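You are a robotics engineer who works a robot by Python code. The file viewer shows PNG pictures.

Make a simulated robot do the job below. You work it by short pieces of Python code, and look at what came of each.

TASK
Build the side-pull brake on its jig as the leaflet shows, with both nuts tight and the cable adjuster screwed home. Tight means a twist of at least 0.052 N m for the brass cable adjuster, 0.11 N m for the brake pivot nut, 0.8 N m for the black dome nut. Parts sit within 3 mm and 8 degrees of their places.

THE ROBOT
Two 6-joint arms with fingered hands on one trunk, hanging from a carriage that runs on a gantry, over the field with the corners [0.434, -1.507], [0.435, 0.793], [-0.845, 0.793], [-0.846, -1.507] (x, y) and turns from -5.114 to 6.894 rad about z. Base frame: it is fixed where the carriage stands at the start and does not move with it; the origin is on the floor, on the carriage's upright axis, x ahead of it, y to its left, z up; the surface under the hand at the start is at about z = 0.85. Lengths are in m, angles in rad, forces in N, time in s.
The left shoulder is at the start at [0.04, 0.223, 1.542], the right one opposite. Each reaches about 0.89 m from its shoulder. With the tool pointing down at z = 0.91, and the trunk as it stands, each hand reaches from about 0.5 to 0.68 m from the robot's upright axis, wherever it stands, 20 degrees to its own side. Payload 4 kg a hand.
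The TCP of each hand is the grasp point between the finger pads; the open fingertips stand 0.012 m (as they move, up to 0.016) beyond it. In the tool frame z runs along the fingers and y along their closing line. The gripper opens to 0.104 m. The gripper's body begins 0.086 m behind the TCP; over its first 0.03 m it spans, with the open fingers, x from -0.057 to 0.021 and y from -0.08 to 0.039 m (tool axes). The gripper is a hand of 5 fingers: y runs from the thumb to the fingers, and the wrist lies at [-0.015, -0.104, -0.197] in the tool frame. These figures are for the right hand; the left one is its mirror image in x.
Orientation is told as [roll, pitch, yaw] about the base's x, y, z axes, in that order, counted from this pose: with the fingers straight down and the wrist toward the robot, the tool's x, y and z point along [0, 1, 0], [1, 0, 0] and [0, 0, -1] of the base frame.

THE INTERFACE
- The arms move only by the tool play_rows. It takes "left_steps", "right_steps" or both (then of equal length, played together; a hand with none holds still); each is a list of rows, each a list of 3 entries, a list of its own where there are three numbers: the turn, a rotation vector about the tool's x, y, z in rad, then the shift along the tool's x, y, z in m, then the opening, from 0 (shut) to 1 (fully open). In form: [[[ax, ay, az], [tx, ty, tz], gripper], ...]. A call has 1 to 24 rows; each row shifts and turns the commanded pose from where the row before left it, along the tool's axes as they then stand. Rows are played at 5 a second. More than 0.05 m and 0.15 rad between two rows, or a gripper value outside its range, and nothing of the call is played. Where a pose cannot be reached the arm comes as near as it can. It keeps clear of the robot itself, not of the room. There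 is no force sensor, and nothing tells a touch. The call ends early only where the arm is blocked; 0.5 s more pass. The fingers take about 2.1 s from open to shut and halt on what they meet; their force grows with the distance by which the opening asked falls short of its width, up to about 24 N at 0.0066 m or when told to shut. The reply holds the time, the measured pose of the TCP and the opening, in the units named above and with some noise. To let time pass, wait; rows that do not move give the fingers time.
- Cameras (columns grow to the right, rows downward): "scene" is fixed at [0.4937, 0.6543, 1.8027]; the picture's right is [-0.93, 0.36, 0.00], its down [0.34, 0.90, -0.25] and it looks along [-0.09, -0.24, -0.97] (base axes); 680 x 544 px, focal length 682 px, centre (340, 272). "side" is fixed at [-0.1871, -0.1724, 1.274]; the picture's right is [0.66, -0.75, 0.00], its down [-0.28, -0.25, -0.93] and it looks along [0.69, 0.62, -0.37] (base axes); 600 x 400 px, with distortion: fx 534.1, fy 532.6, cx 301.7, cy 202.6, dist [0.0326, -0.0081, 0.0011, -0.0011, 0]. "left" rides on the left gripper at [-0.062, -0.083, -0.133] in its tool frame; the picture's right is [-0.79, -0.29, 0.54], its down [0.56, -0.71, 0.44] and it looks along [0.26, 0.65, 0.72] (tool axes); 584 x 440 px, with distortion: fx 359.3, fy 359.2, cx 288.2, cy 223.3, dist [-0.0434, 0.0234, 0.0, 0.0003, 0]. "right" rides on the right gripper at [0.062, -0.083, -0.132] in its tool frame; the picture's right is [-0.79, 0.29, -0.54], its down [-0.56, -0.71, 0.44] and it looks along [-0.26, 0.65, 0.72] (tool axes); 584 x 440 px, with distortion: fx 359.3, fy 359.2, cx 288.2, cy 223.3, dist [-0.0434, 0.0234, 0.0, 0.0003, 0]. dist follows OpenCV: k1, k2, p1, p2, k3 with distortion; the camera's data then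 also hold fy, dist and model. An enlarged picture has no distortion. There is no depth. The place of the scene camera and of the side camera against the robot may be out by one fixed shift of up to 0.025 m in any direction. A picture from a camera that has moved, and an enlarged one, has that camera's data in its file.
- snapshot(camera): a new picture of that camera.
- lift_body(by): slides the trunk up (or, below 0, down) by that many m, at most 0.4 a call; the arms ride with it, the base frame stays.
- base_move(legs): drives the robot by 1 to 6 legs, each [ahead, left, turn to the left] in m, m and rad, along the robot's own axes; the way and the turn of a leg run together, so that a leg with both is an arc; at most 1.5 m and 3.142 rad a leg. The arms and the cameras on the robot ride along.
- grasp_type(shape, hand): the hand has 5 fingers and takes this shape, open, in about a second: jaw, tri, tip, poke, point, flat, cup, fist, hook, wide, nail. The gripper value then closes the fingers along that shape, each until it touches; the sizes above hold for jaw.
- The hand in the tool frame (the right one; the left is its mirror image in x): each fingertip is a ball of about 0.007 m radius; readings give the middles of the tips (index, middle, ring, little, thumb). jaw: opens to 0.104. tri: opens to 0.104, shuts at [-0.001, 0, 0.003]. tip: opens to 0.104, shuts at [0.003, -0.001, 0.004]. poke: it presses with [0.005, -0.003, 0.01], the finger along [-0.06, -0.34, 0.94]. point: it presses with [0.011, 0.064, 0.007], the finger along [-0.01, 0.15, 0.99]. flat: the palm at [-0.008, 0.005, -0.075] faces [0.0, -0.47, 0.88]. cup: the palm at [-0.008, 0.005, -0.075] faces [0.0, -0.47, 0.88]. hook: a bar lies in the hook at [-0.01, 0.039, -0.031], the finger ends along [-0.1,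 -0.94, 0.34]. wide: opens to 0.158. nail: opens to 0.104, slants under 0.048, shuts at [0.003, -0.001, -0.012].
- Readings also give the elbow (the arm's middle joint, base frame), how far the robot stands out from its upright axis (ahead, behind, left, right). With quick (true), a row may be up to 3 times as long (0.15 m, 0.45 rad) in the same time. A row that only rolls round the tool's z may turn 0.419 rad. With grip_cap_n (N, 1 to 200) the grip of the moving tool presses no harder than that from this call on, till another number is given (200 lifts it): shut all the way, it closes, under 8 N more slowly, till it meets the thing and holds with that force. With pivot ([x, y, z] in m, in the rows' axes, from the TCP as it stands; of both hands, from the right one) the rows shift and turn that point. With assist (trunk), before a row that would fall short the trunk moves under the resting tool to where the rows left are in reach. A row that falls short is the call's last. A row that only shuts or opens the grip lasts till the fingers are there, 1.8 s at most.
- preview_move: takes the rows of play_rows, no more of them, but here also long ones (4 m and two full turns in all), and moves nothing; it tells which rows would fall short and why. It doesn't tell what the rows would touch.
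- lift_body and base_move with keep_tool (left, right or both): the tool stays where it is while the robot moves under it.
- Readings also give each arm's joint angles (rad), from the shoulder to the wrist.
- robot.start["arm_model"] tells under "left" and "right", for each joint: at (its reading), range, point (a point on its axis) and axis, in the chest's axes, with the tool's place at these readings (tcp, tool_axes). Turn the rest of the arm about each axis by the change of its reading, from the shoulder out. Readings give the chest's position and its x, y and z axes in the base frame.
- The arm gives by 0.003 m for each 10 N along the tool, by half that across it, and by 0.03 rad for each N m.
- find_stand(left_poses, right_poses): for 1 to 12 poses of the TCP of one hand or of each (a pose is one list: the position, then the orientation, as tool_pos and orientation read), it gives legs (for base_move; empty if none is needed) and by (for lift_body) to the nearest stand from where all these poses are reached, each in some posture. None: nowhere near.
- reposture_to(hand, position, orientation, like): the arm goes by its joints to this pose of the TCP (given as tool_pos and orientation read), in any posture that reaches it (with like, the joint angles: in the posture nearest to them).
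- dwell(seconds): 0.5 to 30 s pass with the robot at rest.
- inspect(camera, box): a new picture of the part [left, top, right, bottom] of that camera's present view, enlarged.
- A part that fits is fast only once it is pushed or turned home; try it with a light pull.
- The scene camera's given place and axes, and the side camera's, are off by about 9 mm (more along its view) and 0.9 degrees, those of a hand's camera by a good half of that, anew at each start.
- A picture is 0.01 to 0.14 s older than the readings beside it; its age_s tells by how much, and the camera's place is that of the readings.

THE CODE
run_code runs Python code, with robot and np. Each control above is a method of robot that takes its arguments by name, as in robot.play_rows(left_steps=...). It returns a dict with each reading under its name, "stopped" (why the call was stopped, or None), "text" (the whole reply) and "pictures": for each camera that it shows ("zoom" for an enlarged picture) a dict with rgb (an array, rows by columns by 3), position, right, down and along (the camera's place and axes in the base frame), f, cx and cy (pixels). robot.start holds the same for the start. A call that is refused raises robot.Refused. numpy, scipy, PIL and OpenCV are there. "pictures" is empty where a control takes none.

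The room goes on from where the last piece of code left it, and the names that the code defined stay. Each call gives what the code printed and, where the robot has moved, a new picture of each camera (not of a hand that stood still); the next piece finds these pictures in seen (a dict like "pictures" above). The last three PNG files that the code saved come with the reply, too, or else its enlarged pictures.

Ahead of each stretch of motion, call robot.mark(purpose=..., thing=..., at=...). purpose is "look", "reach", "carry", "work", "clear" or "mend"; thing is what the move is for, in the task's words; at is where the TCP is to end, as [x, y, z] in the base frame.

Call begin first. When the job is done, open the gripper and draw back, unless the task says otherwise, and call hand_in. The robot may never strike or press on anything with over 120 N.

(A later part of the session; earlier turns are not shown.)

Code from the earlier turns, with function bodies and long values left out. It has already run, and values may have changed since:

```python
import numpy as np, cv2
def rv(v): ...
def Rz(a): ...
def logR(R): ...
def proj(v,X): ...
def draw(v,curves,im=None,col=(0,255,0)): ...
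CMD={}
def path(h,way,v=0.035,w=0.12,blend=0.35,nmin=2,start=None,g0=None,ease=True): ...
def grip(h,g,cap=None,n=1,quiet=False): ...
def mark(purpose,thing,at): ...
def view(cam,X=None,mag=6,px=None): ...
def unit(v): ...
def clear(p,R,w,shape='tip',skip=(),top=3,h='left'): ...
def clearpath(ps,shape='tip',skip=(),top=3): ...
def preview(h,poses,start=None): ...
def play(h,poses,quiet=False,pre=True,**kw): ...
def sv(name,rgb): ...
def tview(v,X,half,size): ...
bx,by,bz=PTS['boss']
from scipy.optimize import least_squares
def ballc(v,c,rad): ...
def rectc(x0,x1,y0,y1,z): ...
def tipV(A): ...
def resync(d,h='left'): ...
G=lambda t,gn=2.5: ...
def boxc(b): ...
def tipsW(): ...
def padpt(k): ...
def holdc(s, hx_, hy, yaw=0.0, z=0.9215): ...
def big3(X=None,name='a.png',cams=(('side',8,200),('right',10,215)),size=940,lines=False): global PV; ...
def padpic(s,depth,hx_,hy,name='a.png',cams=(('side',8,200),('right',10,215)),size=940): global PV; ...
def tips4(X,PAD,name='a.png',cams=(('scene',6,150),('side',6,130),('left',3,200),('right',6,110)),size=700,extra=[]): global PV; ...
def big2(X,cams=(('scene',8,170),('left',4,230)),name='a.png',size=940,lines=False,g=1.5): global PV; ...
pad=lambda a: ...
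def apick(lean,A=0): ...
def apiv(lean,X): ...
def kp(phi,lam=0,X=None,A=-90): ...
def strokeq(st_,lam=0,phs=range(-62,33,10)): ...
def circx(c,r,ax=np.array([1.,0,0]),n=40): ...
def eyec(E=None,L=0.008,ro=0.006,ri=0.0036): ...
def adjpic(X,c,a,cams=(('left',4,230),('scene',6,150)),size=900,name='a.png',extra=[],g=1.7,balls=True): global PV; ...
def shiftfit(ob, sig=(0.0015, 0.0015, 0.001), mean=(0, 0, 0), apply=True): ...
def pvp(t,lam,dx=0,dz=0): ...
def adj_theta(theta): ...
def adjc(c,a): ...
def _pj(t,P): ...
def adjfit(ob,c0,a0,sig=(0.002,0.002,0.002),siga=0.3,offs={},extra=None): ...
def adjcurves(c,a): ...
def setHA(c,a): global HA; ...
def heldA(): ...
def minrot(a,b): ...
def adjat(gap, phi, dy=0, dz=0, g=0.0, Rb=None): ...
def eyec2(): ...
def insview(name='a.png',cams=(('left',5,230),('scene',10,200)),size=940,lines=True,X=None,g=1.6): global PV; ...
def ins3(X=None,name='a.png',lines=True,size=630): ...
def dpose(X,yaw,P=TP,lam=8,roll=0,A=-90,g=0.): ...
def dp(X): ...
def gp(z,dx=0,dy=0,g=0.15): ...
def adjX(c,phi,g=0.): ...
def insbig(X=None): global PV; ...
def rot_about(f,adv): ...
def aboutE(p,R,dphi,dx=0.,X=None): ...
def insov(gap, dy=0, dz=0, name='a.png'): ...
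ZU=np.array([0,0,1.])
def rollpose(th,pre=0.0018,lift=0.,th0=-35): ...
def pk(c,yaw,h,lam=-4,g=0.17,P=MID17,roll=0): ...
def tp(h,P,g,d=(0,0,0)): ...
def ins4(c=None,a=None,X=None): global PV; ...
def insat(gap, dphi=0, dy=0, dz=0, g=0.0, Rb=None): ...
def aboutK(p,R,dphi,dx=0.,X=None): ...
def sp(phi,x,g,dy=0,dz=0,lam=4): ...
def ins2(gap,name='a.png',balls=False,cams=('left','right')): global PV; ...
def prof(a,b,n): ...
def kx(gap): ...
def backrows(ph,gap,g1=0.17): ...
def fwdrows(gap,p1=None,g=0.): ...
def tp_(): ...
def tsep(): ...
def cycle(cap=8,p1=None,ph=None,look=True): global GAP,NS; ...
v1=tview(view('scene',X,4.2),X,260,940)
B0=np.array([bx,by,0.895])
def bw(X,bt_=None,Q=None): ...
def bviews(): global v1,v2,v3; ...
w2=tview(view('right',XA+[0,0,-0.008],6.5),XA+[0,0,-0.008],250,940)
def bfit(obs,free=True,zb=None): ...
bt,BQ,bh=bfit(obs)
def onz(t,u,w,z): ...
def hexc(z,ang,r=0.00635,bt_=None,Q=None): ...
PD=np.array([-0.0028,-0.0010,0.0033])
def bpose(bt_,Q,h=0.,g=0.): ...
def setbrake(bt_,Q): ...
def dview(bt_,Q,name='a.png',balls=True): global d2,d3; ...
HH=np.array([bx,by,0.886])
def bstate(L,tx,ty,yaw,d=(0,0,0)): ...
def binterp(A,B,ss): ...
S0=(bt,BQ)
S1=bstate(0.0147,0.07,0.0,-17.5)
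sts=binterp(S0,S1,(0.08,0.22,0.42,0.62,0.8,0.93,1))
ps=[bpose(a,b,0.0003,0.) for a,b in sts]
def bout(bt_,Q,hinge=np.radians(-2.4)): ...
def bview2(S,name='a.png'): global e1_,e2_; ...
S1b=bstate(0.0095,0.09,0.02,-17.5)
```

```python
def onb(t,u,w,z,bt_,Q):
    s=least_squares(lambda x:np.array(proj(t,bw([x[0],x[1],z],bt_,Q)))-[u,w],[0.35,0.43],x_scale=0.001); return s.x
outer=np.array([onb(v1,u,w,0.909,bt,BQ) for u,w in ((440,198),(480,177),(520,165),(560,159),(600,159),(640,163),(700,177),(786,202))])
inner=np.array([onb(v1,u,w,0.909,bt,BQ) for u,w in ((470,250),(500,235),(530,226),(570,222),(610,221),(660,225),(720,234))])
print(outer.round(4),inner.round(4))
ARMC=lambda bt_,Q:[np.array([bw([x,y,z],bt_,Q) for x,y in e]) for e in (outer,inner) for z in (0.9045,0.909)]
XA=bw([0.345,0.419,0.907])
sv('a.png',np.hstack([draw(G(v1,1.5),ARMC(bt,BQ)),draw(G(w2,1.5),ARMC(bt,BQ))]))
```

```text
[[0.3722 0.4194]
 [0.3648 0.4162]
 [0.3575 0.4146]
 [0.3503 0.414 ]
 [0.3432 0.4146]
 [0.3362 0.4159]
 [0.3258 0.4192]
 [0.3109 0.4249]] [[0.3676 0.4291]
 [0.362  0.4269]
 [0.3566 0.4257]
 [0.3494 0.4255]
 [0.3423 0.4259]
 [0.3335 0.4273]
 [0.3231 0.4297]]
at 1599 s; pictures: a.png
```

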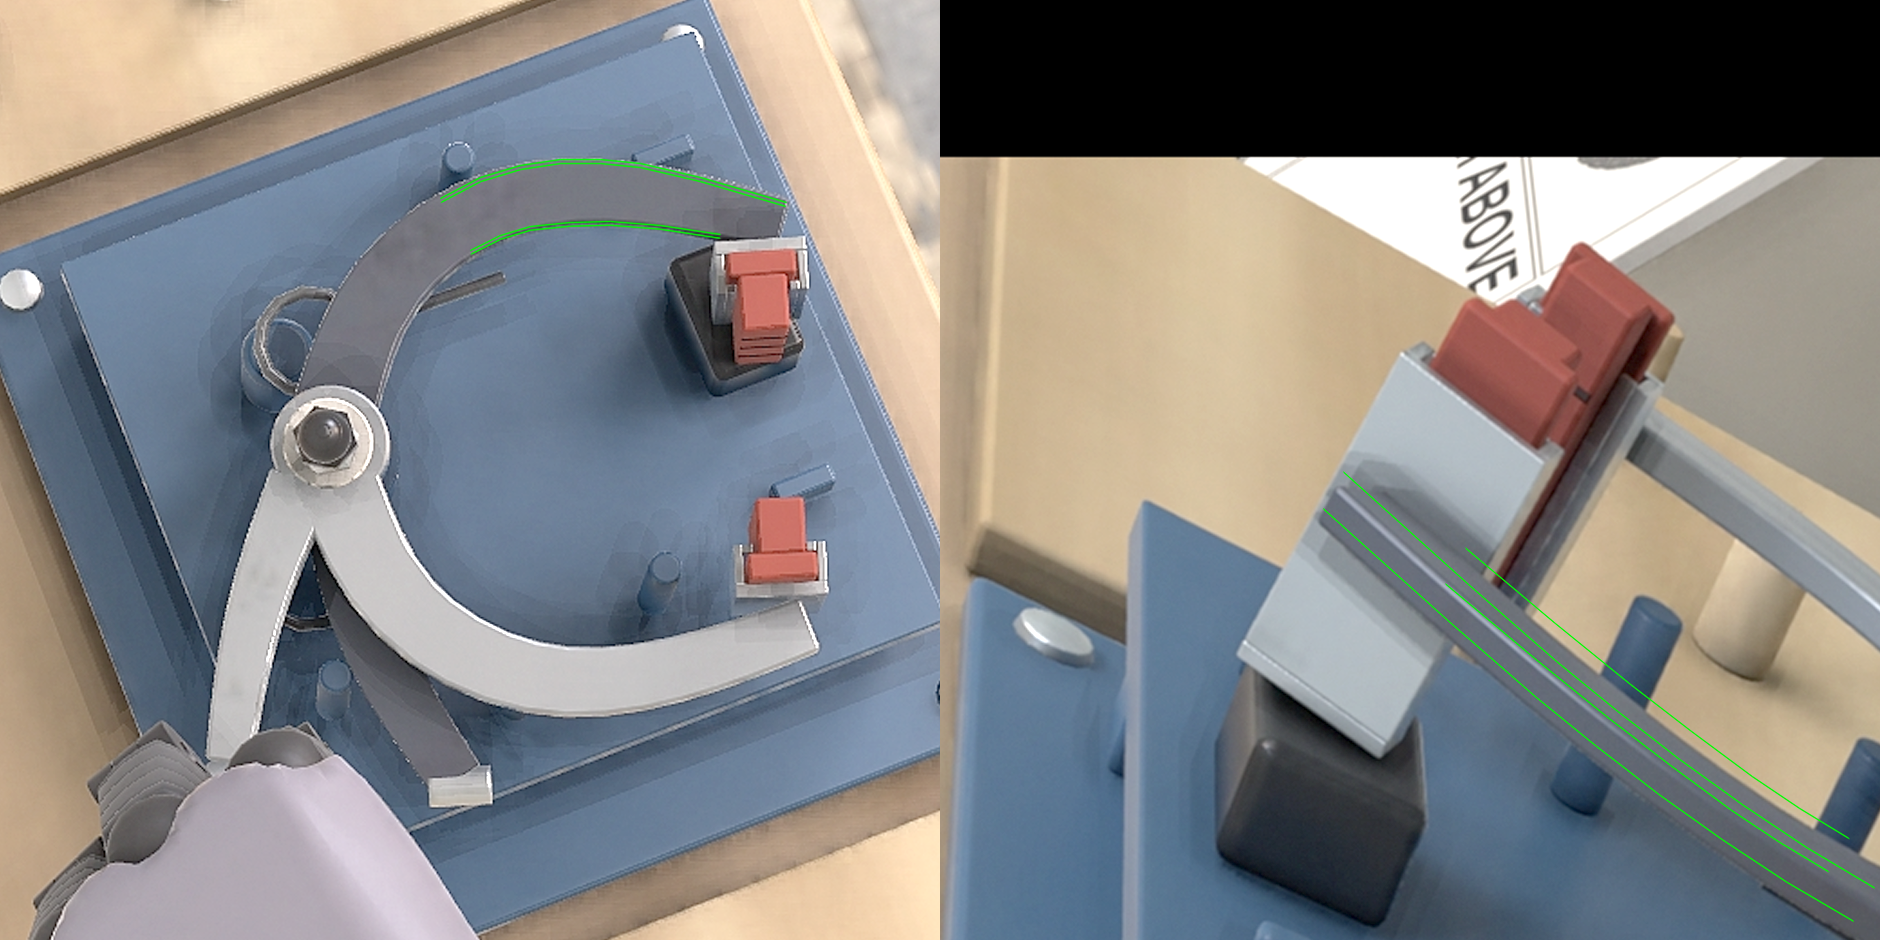

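```python
GA=np.array([0.3455,0.4200,0.9062]); RA_=Rz(np.radians(85-90))@tipV(-86)
def apose(S,h=0.,g=0.,Rh=None):
    R=(S[1]@RA_) if Rh is None else Rh; return bw(GA+[0,0,h],*S)-R@PD,R,g
Sm=bstate(0.008,0.11,0.06,-17.5,(0,-0.0005,0))
p,R=CMD['left']; E=apose(Sm,0.014,0.21)
ps=[(p,R,0.21)]+path('left',[(p+[-0.003,0,0.016],R,0.21),(E[0]+[0.006,0.003,0.016],E[1],0.21),E],v=0.012,w=0.09,g0=0.21)
setbrake(*Sm)
print(len(ps),clearpath(ps,'tip',(),5),clear(*apose(Sm)[:2],0.021,'tip',(),5))
setbrake(np.zeros(3),np.eye(3)); print(clear(*apose((np.zeros(3),np.eye(3)))[:2],0.021,'tip',(),6)); setbrake(*Sm)
print(preview('left',ps+[apose(Sm)]))
```

```text
11 [(-0.2, 'thumb', 'dome', 1), (4.4, 'thumb', 'bolt', 0), (8.5, 'thumb', 'lt0', 0), (8.5, 'thumb', 'lt1', 0), (8.7, 'thumb', 'lev', 0)] [(4.3, 'index', 'dk5'), (4.3, 'thumb', 'dk5'), (4.5, 'thumb', 'dk6'), (4.7, 'index', 'dk4'), (6.5, 'index', 'dk6')]
[(4.3, 'index', 'dk5'), (4.3, 'thumb', 'dk5'), (4.5, 'thumb', 'dk6'), (4.7, 'index', 'dk4'), (6.5, 'index', 'dk6'), (6.6, 'thumb', 'dk4')]
[]
at 1599 s; pictures: scene, side
```

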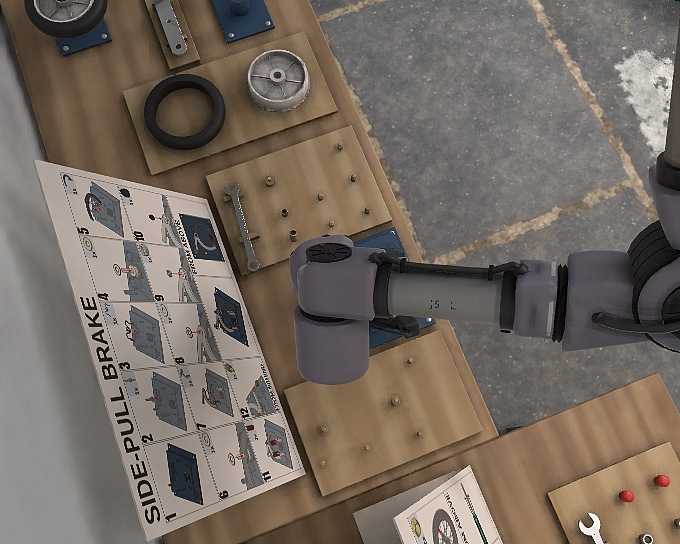

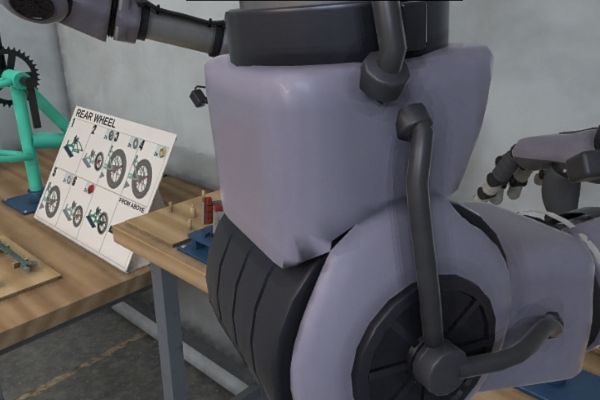

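```python
ps=[(p,R,0.22),(p+[0.0005,0.001,0.003],R,0.22),(p+[0.001,0.002,0.009],R,0.22)]
ps+=path('left',[(p+[-0.002,0.001,0.021],R,0.22),(E[0]+[0.004,0.002,0.016],E[1],0.22),(E[0],E[1],0.22)],v=0.012,w=0.09,g0=0.22,start=ps[-1][:2])
print(len(ps),clearpath(ps,'tip',(),4))
mark('mend','side-pull brake',E[0])
r=play('left',ps,grip_cap_n=200); tp_()
def aview(S,name='a.png'):
    global e1_,e2_
    X=bw([0.335,0.432,0.905],*S); tw=tipsW()
    e1_=tview(view('left',X,2.1),X,230,940); e2_=tview(view('right',X,6),X,240,940)
    sv(name,np.hstack([draw(G(t,1.7),bout(*S)+ARMC(*S)+[ballc(t,tw[0],0.007),ballc(t,tw[4],0.007)]) for t in (e1_,e2_)]))
aview(Sm); bview2(Sm,'b.png')
```

```text
13 [(0.5, 'thumb', 'dome', 0), (4.9, 'thumb', 'bolt', 0), (8.6, 'thumb', 'lt0', 0), (8.6, 'thumb', 'lt1', 0)]
left831 t 1603.5 cmd [0.3432 0.4382 0.939 ] rpy [ -6.3  -3.5 -91.4] w 0.0234 | read-cmd [-1.   0.4 -2.2] fk-cmd [ 1.1  2.1 -1. ] rot [2. 1. 2.] 
[[-7.5, 17.0, 3.1], [-0.2, -19.6, 2.7]]
at 1604 s; pictures: scene, left, side, a.png, b.png
```

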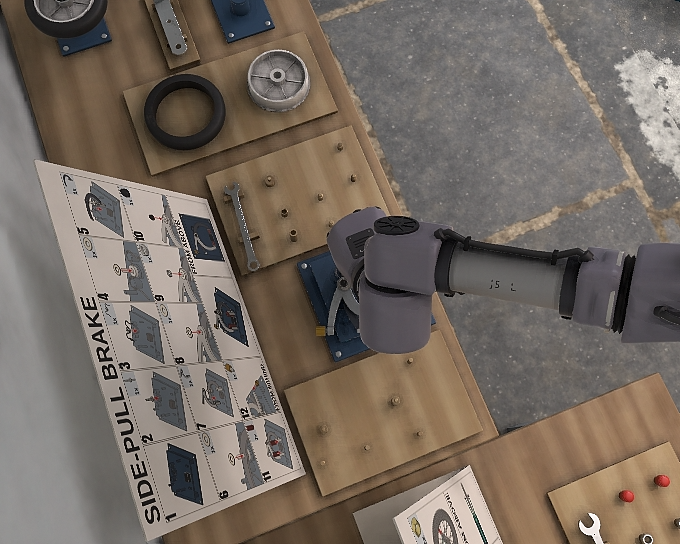

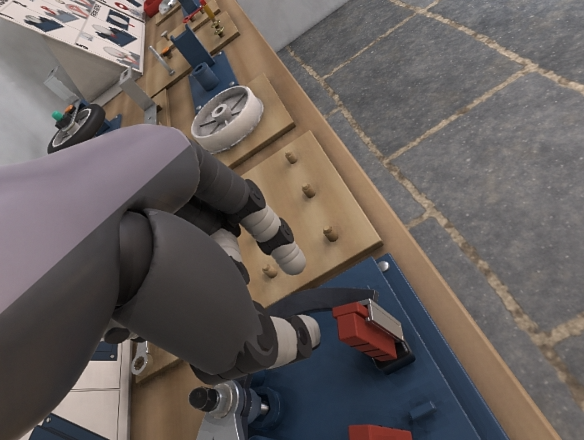

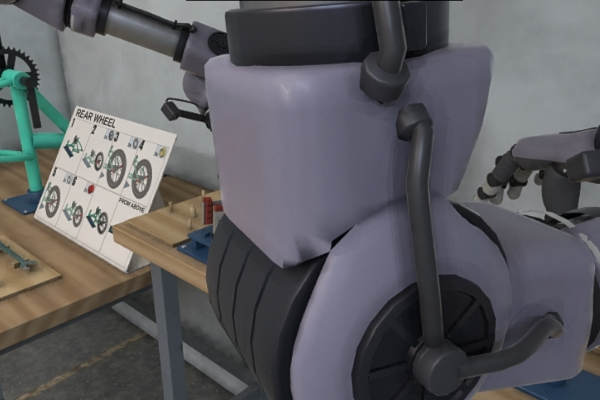

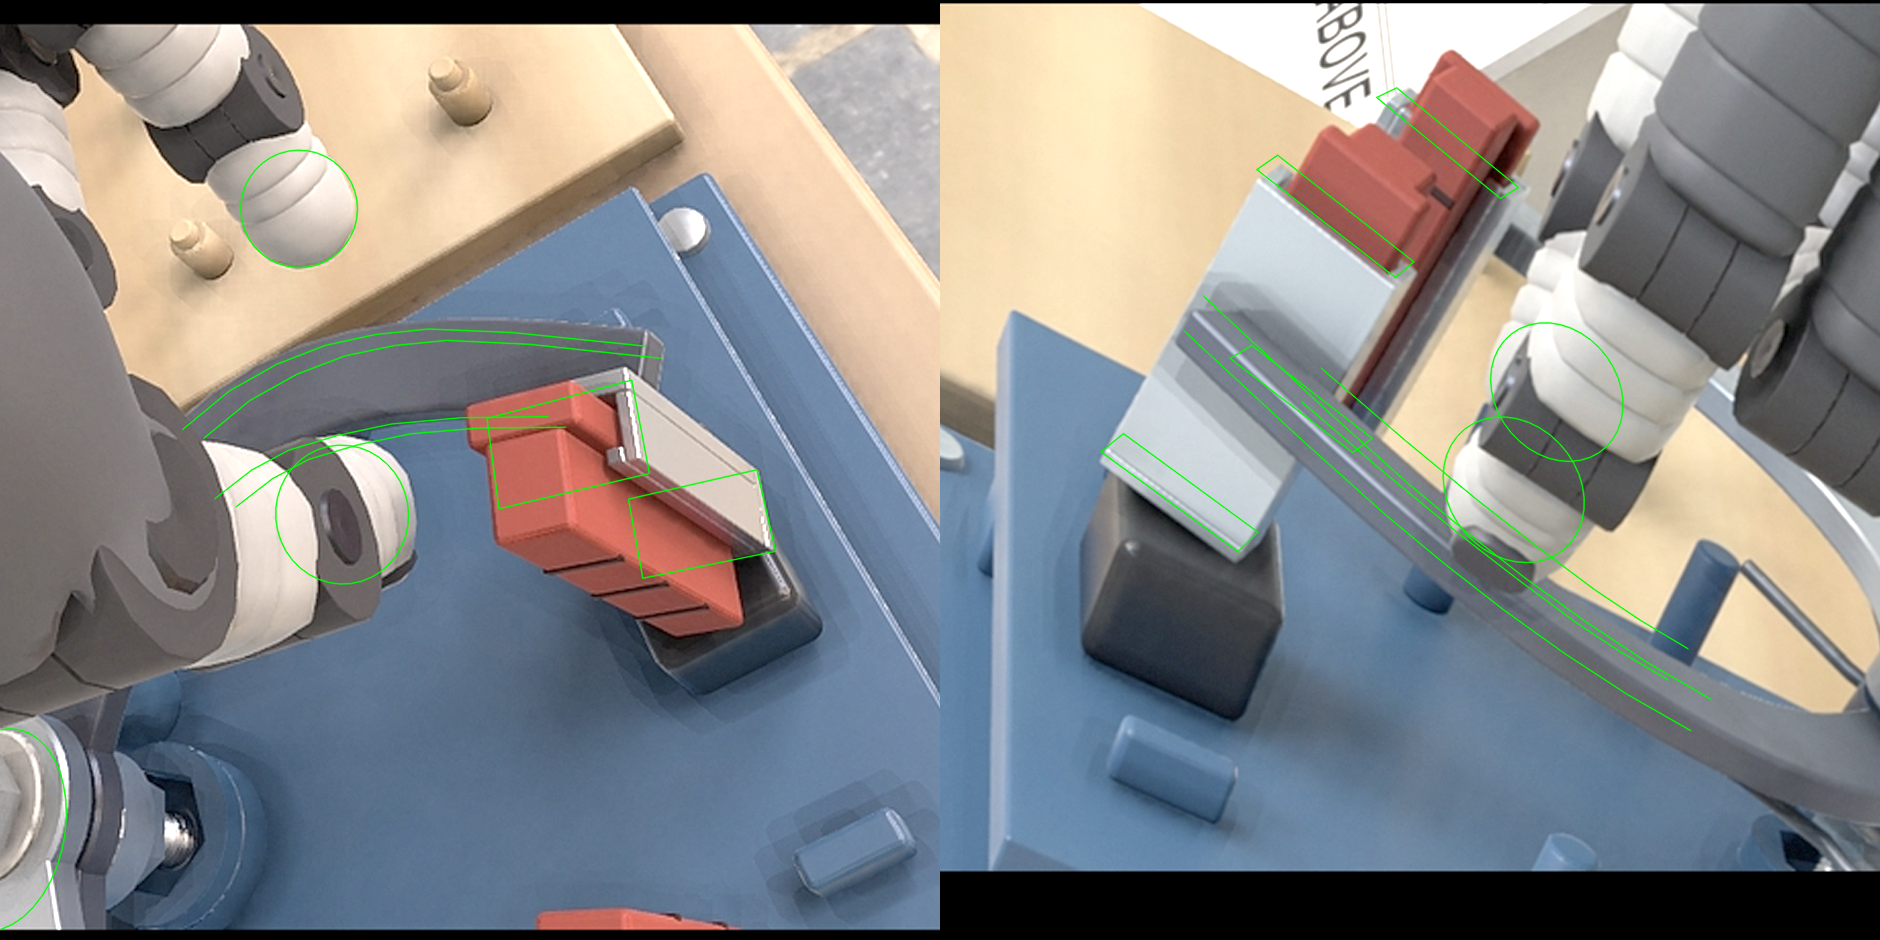

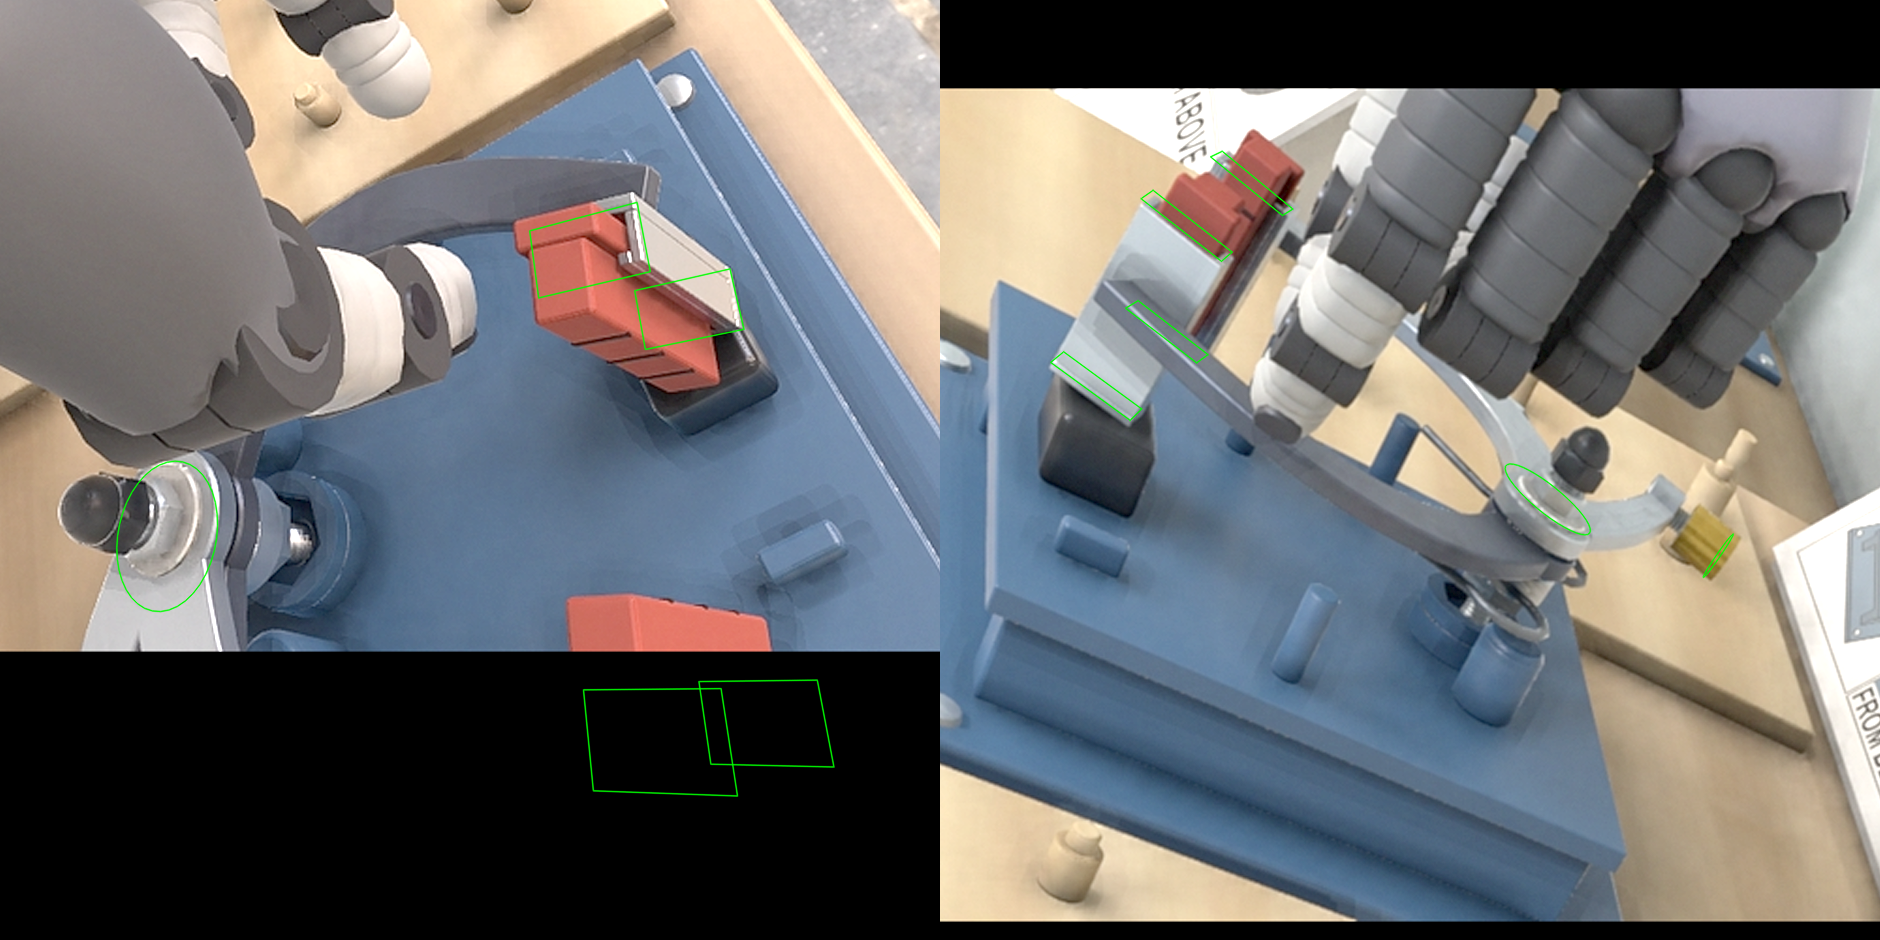

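```python
resync([0,0.0006,-0.0013])
ps=[apose(Sm,h,0.22) for h in (0.011,0.007,0.003,0.0,-0.0004,-0.0004)]
mark('mend','side-pull brake',ps[-1][0])
r=play('left',ps); tp_()
aview(Sm)
```

```text
left832 t 1604.9 cmd [0.3417 0.4373 0.9247] rpy [ -6.3  -3.5 -91.4] w 0.0234 | read-cmd [-1.2 -0.5  1.2] fk-cmd [1.1 1.6 0.8] rot [2. 1. 2.] 
[[-7.5, 17.0, 3.1], [-0.2, -19.6, 2.7]]
at 1605 s; pictures: scene, left, side, a.png
```

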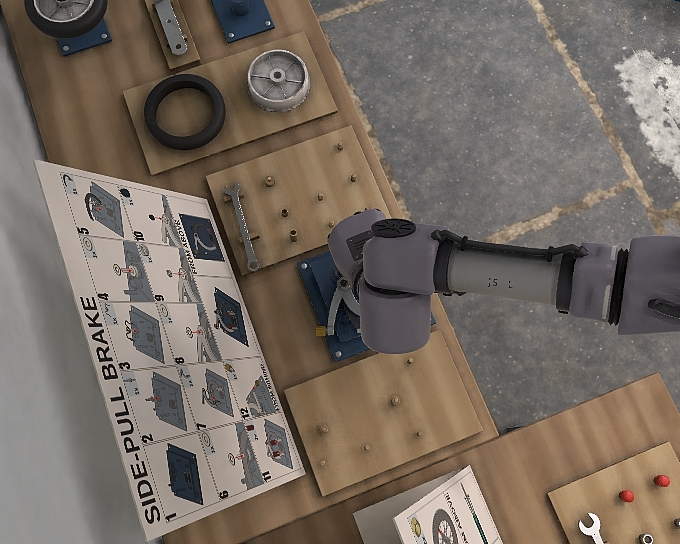

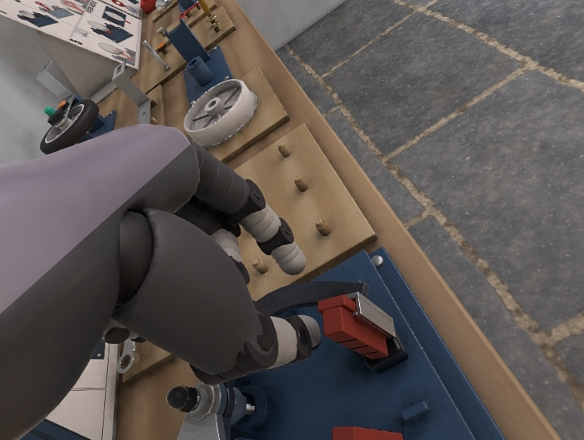

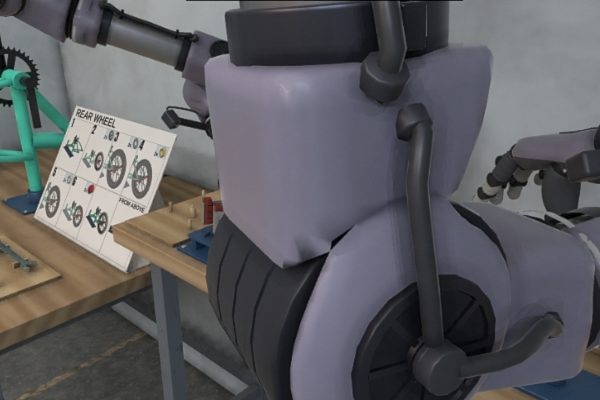

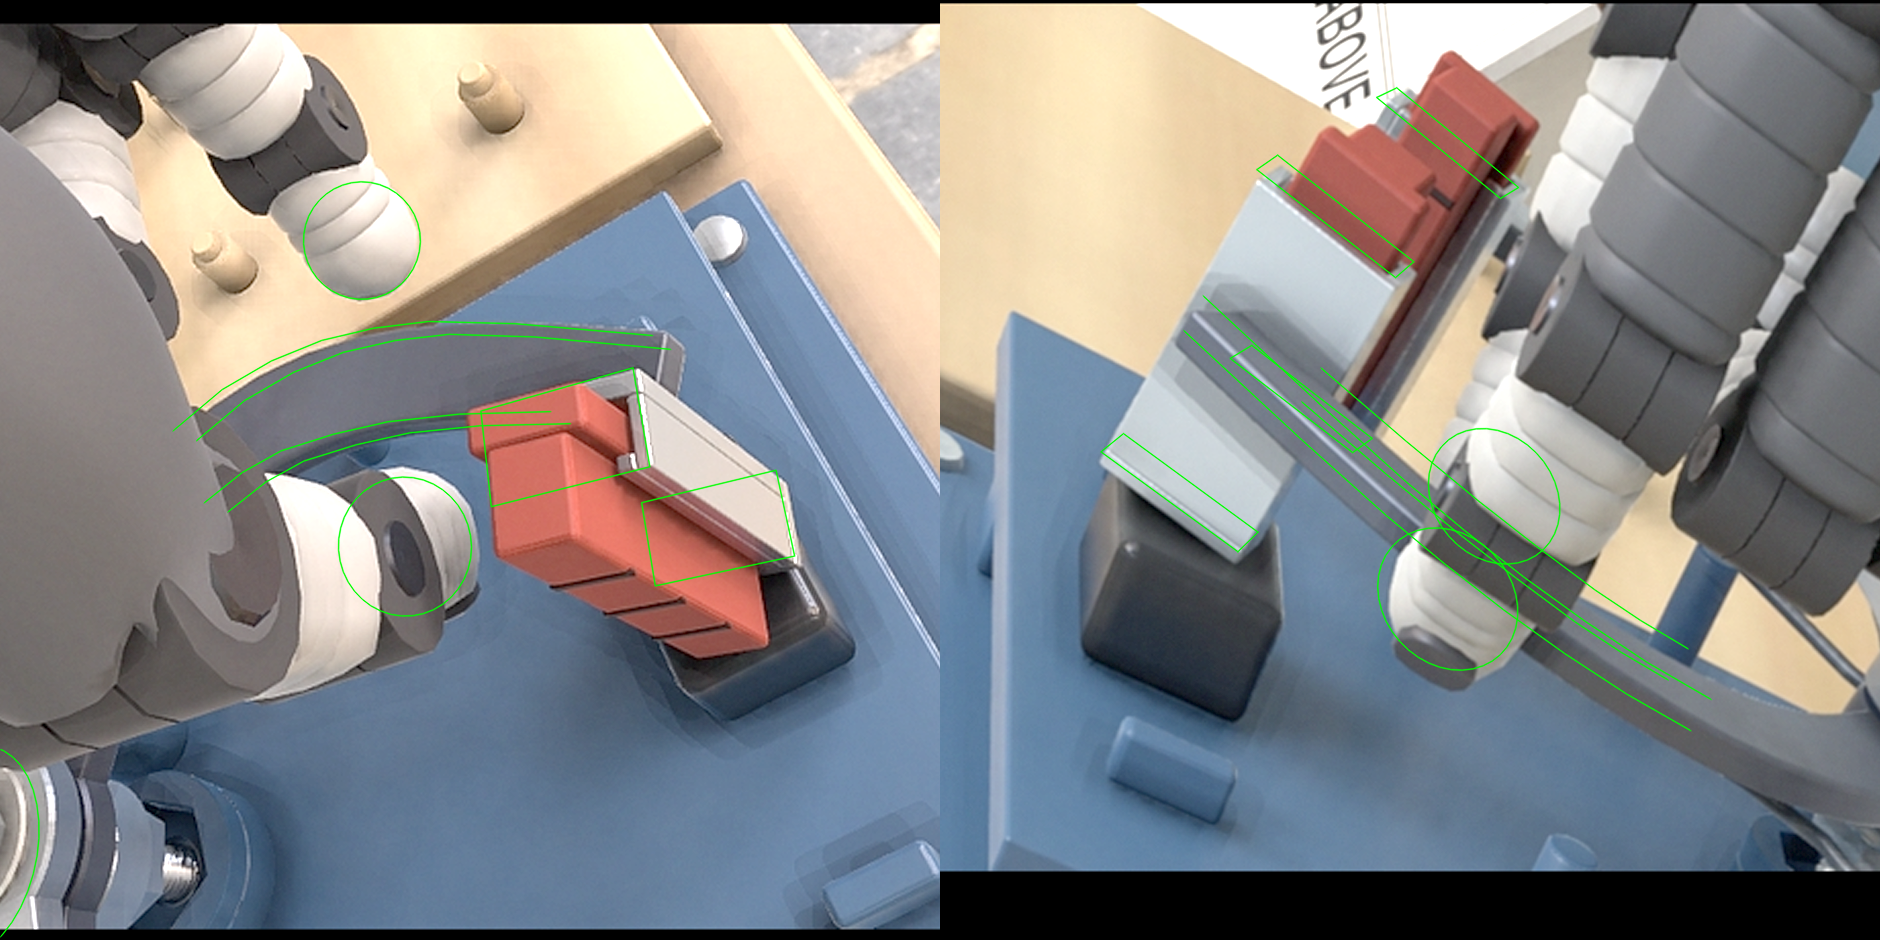

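```python
resync([-0.0002,0.0,0.0011])
Ea=apose(Sm,-0.0005,0.22)
r=play('left',[Ea,Ea,(Ea[0],Ea[1],0.),(Ea[0],Ea[1],0.)],grip_cap_n=8); tp_()
S3_=bstate(0.0083,0.112,0.045,-4.0,(0,-0.0005,0))
def barc(A,ya,B,yb,ss):
    out=[]
    for s in ss:
        ax=unit(A[1][:,2]*(1-s)+B[1][:,2]*s); out.append((A[0]*(1-s)+B[0]*s,minrot(ZU,ax)@Rz(np.radians(ya+(yb-ya)*s))))
    return out
sts=barc(Sm,-17.5,S3_,-4.0,(0.05,0.15,0.3,0.45,0.6,0.75,0.88,0.96,1))
ps=[apose(S,-0.0003,0.) for S in sts]
mark('mend','side-pull brake',ps[-1][0])
if tsep()>0.017:
    r=play('left',ps); tp_()
aview(S3_); bview2(S3_,'b.png')
```

```text
left833 t 1606.8 cmd [0.3416 0.4373 0.9246] rpy [ -6.4  -3.5 -91.6] w 0.0001 | read-cmd [-0.8 -1.   0.8] fk-cmd [0.3 0.4 1.2] rot [ 2.  3. -1.] 
[[-6.2, 6.6, 4.0], [0.9, -7.8, 3.5]]
at 1610 s; pictures: scene, left, side, a.png, b.png
```

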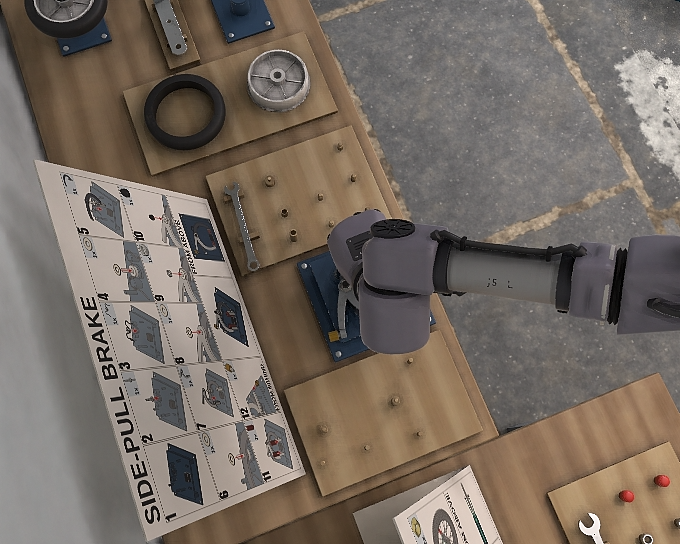

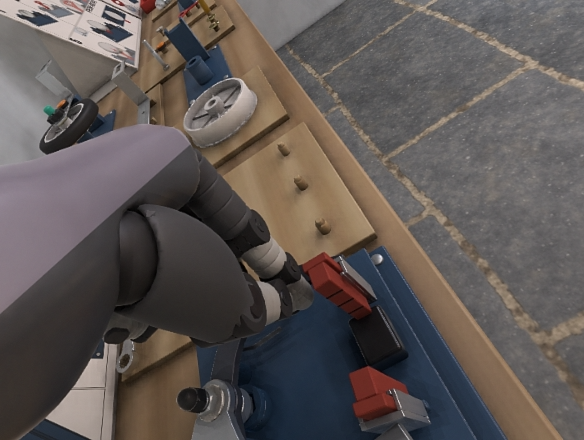

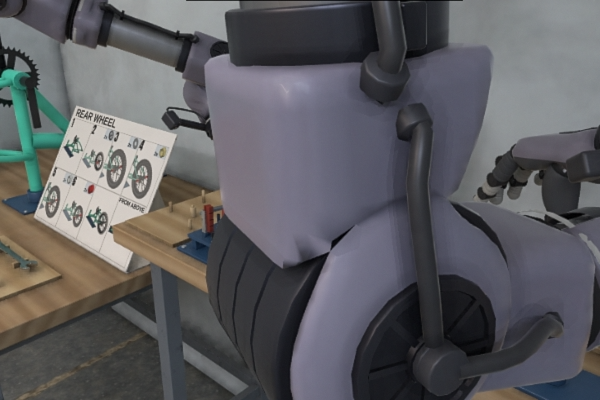

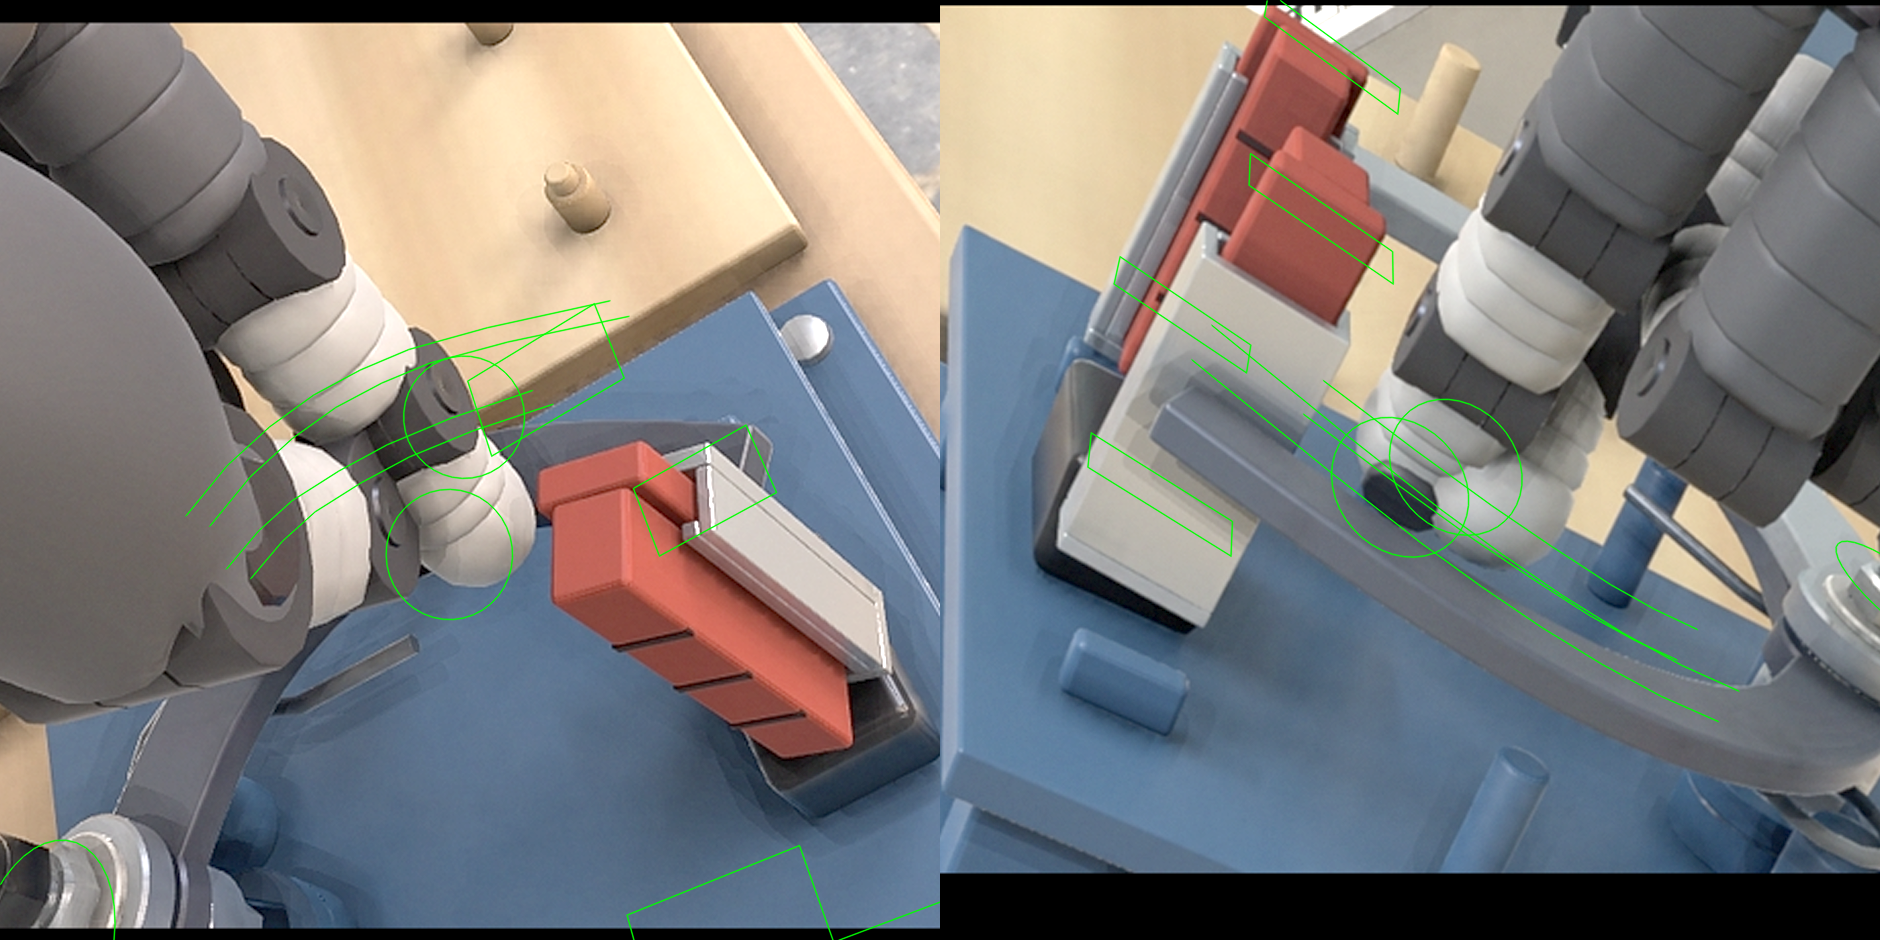

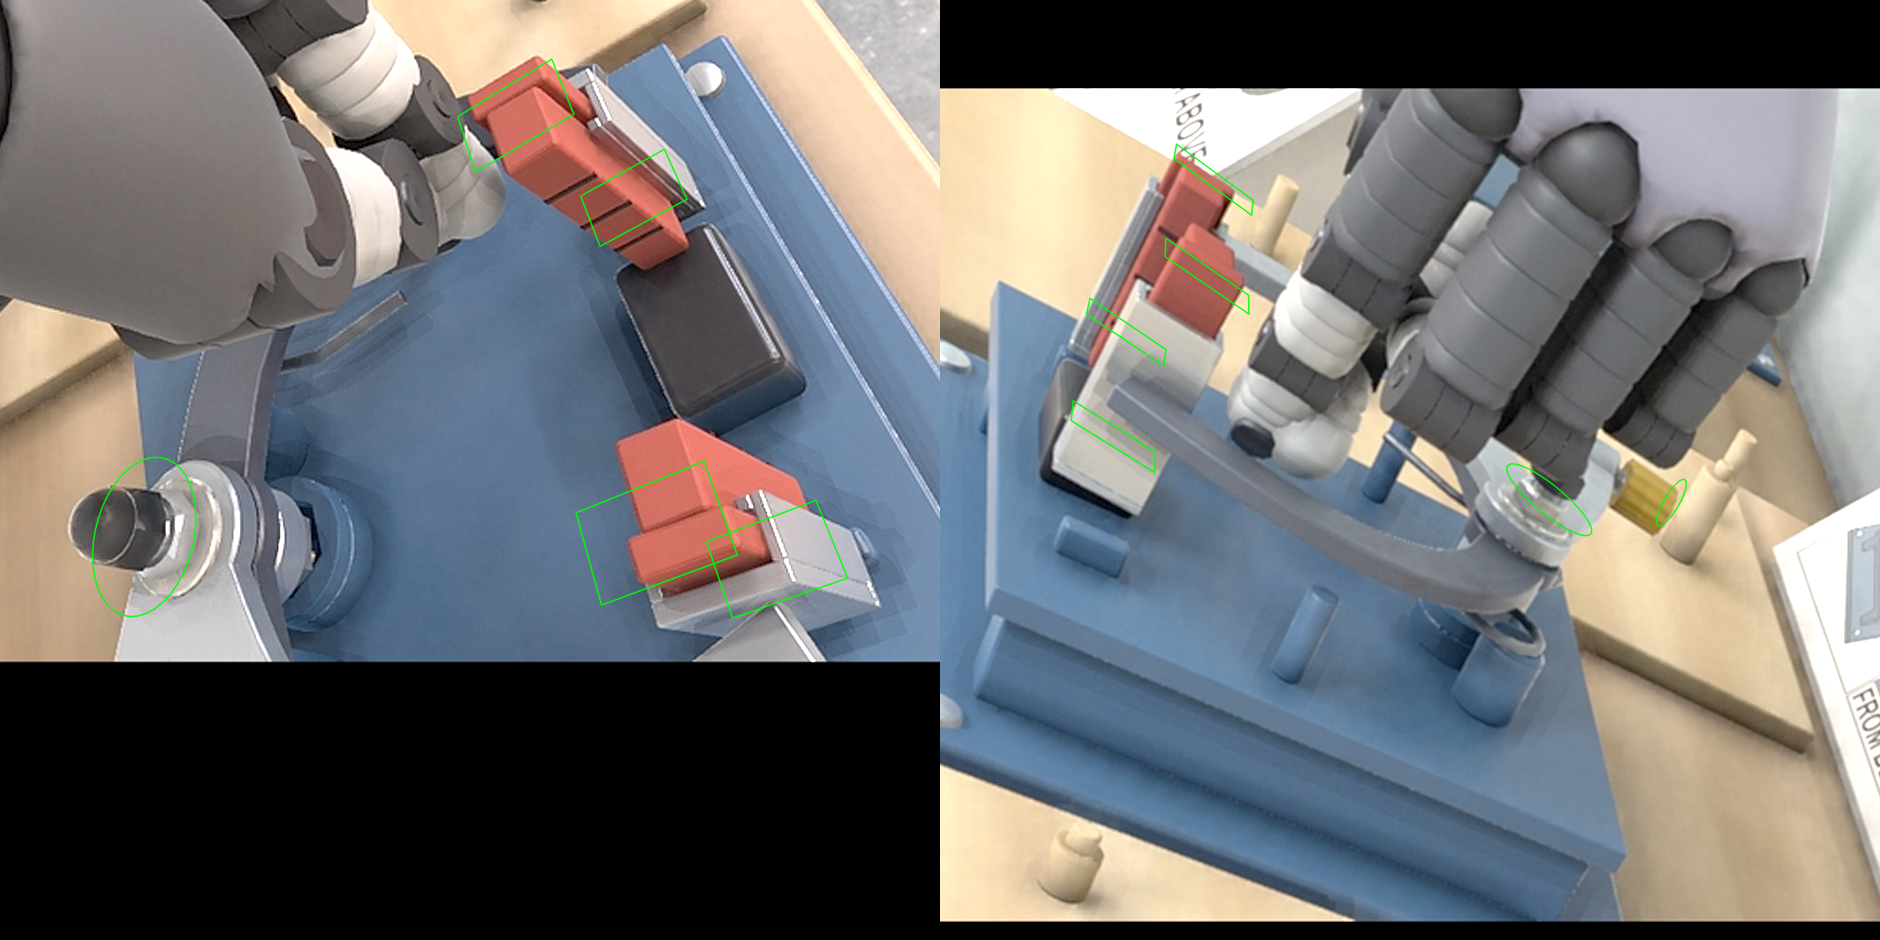

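```python
Sg=bstate(0.005,0.06,-0.03,-5.0)
bview2(Sg,'a.png')
X=np.array([0.335,0.435,0.91]); X2=np.array([0.39,0.46,0.90])
sv('b.png',np.hstack([draw(G(tview(view('right',X,7),X,240,940),1.6),[]),draw(G(tview(view('left',X2,3),X2,200,940),1.8),[])]))
```

```text
at 1614 s; pictures: a.png, b.png
```

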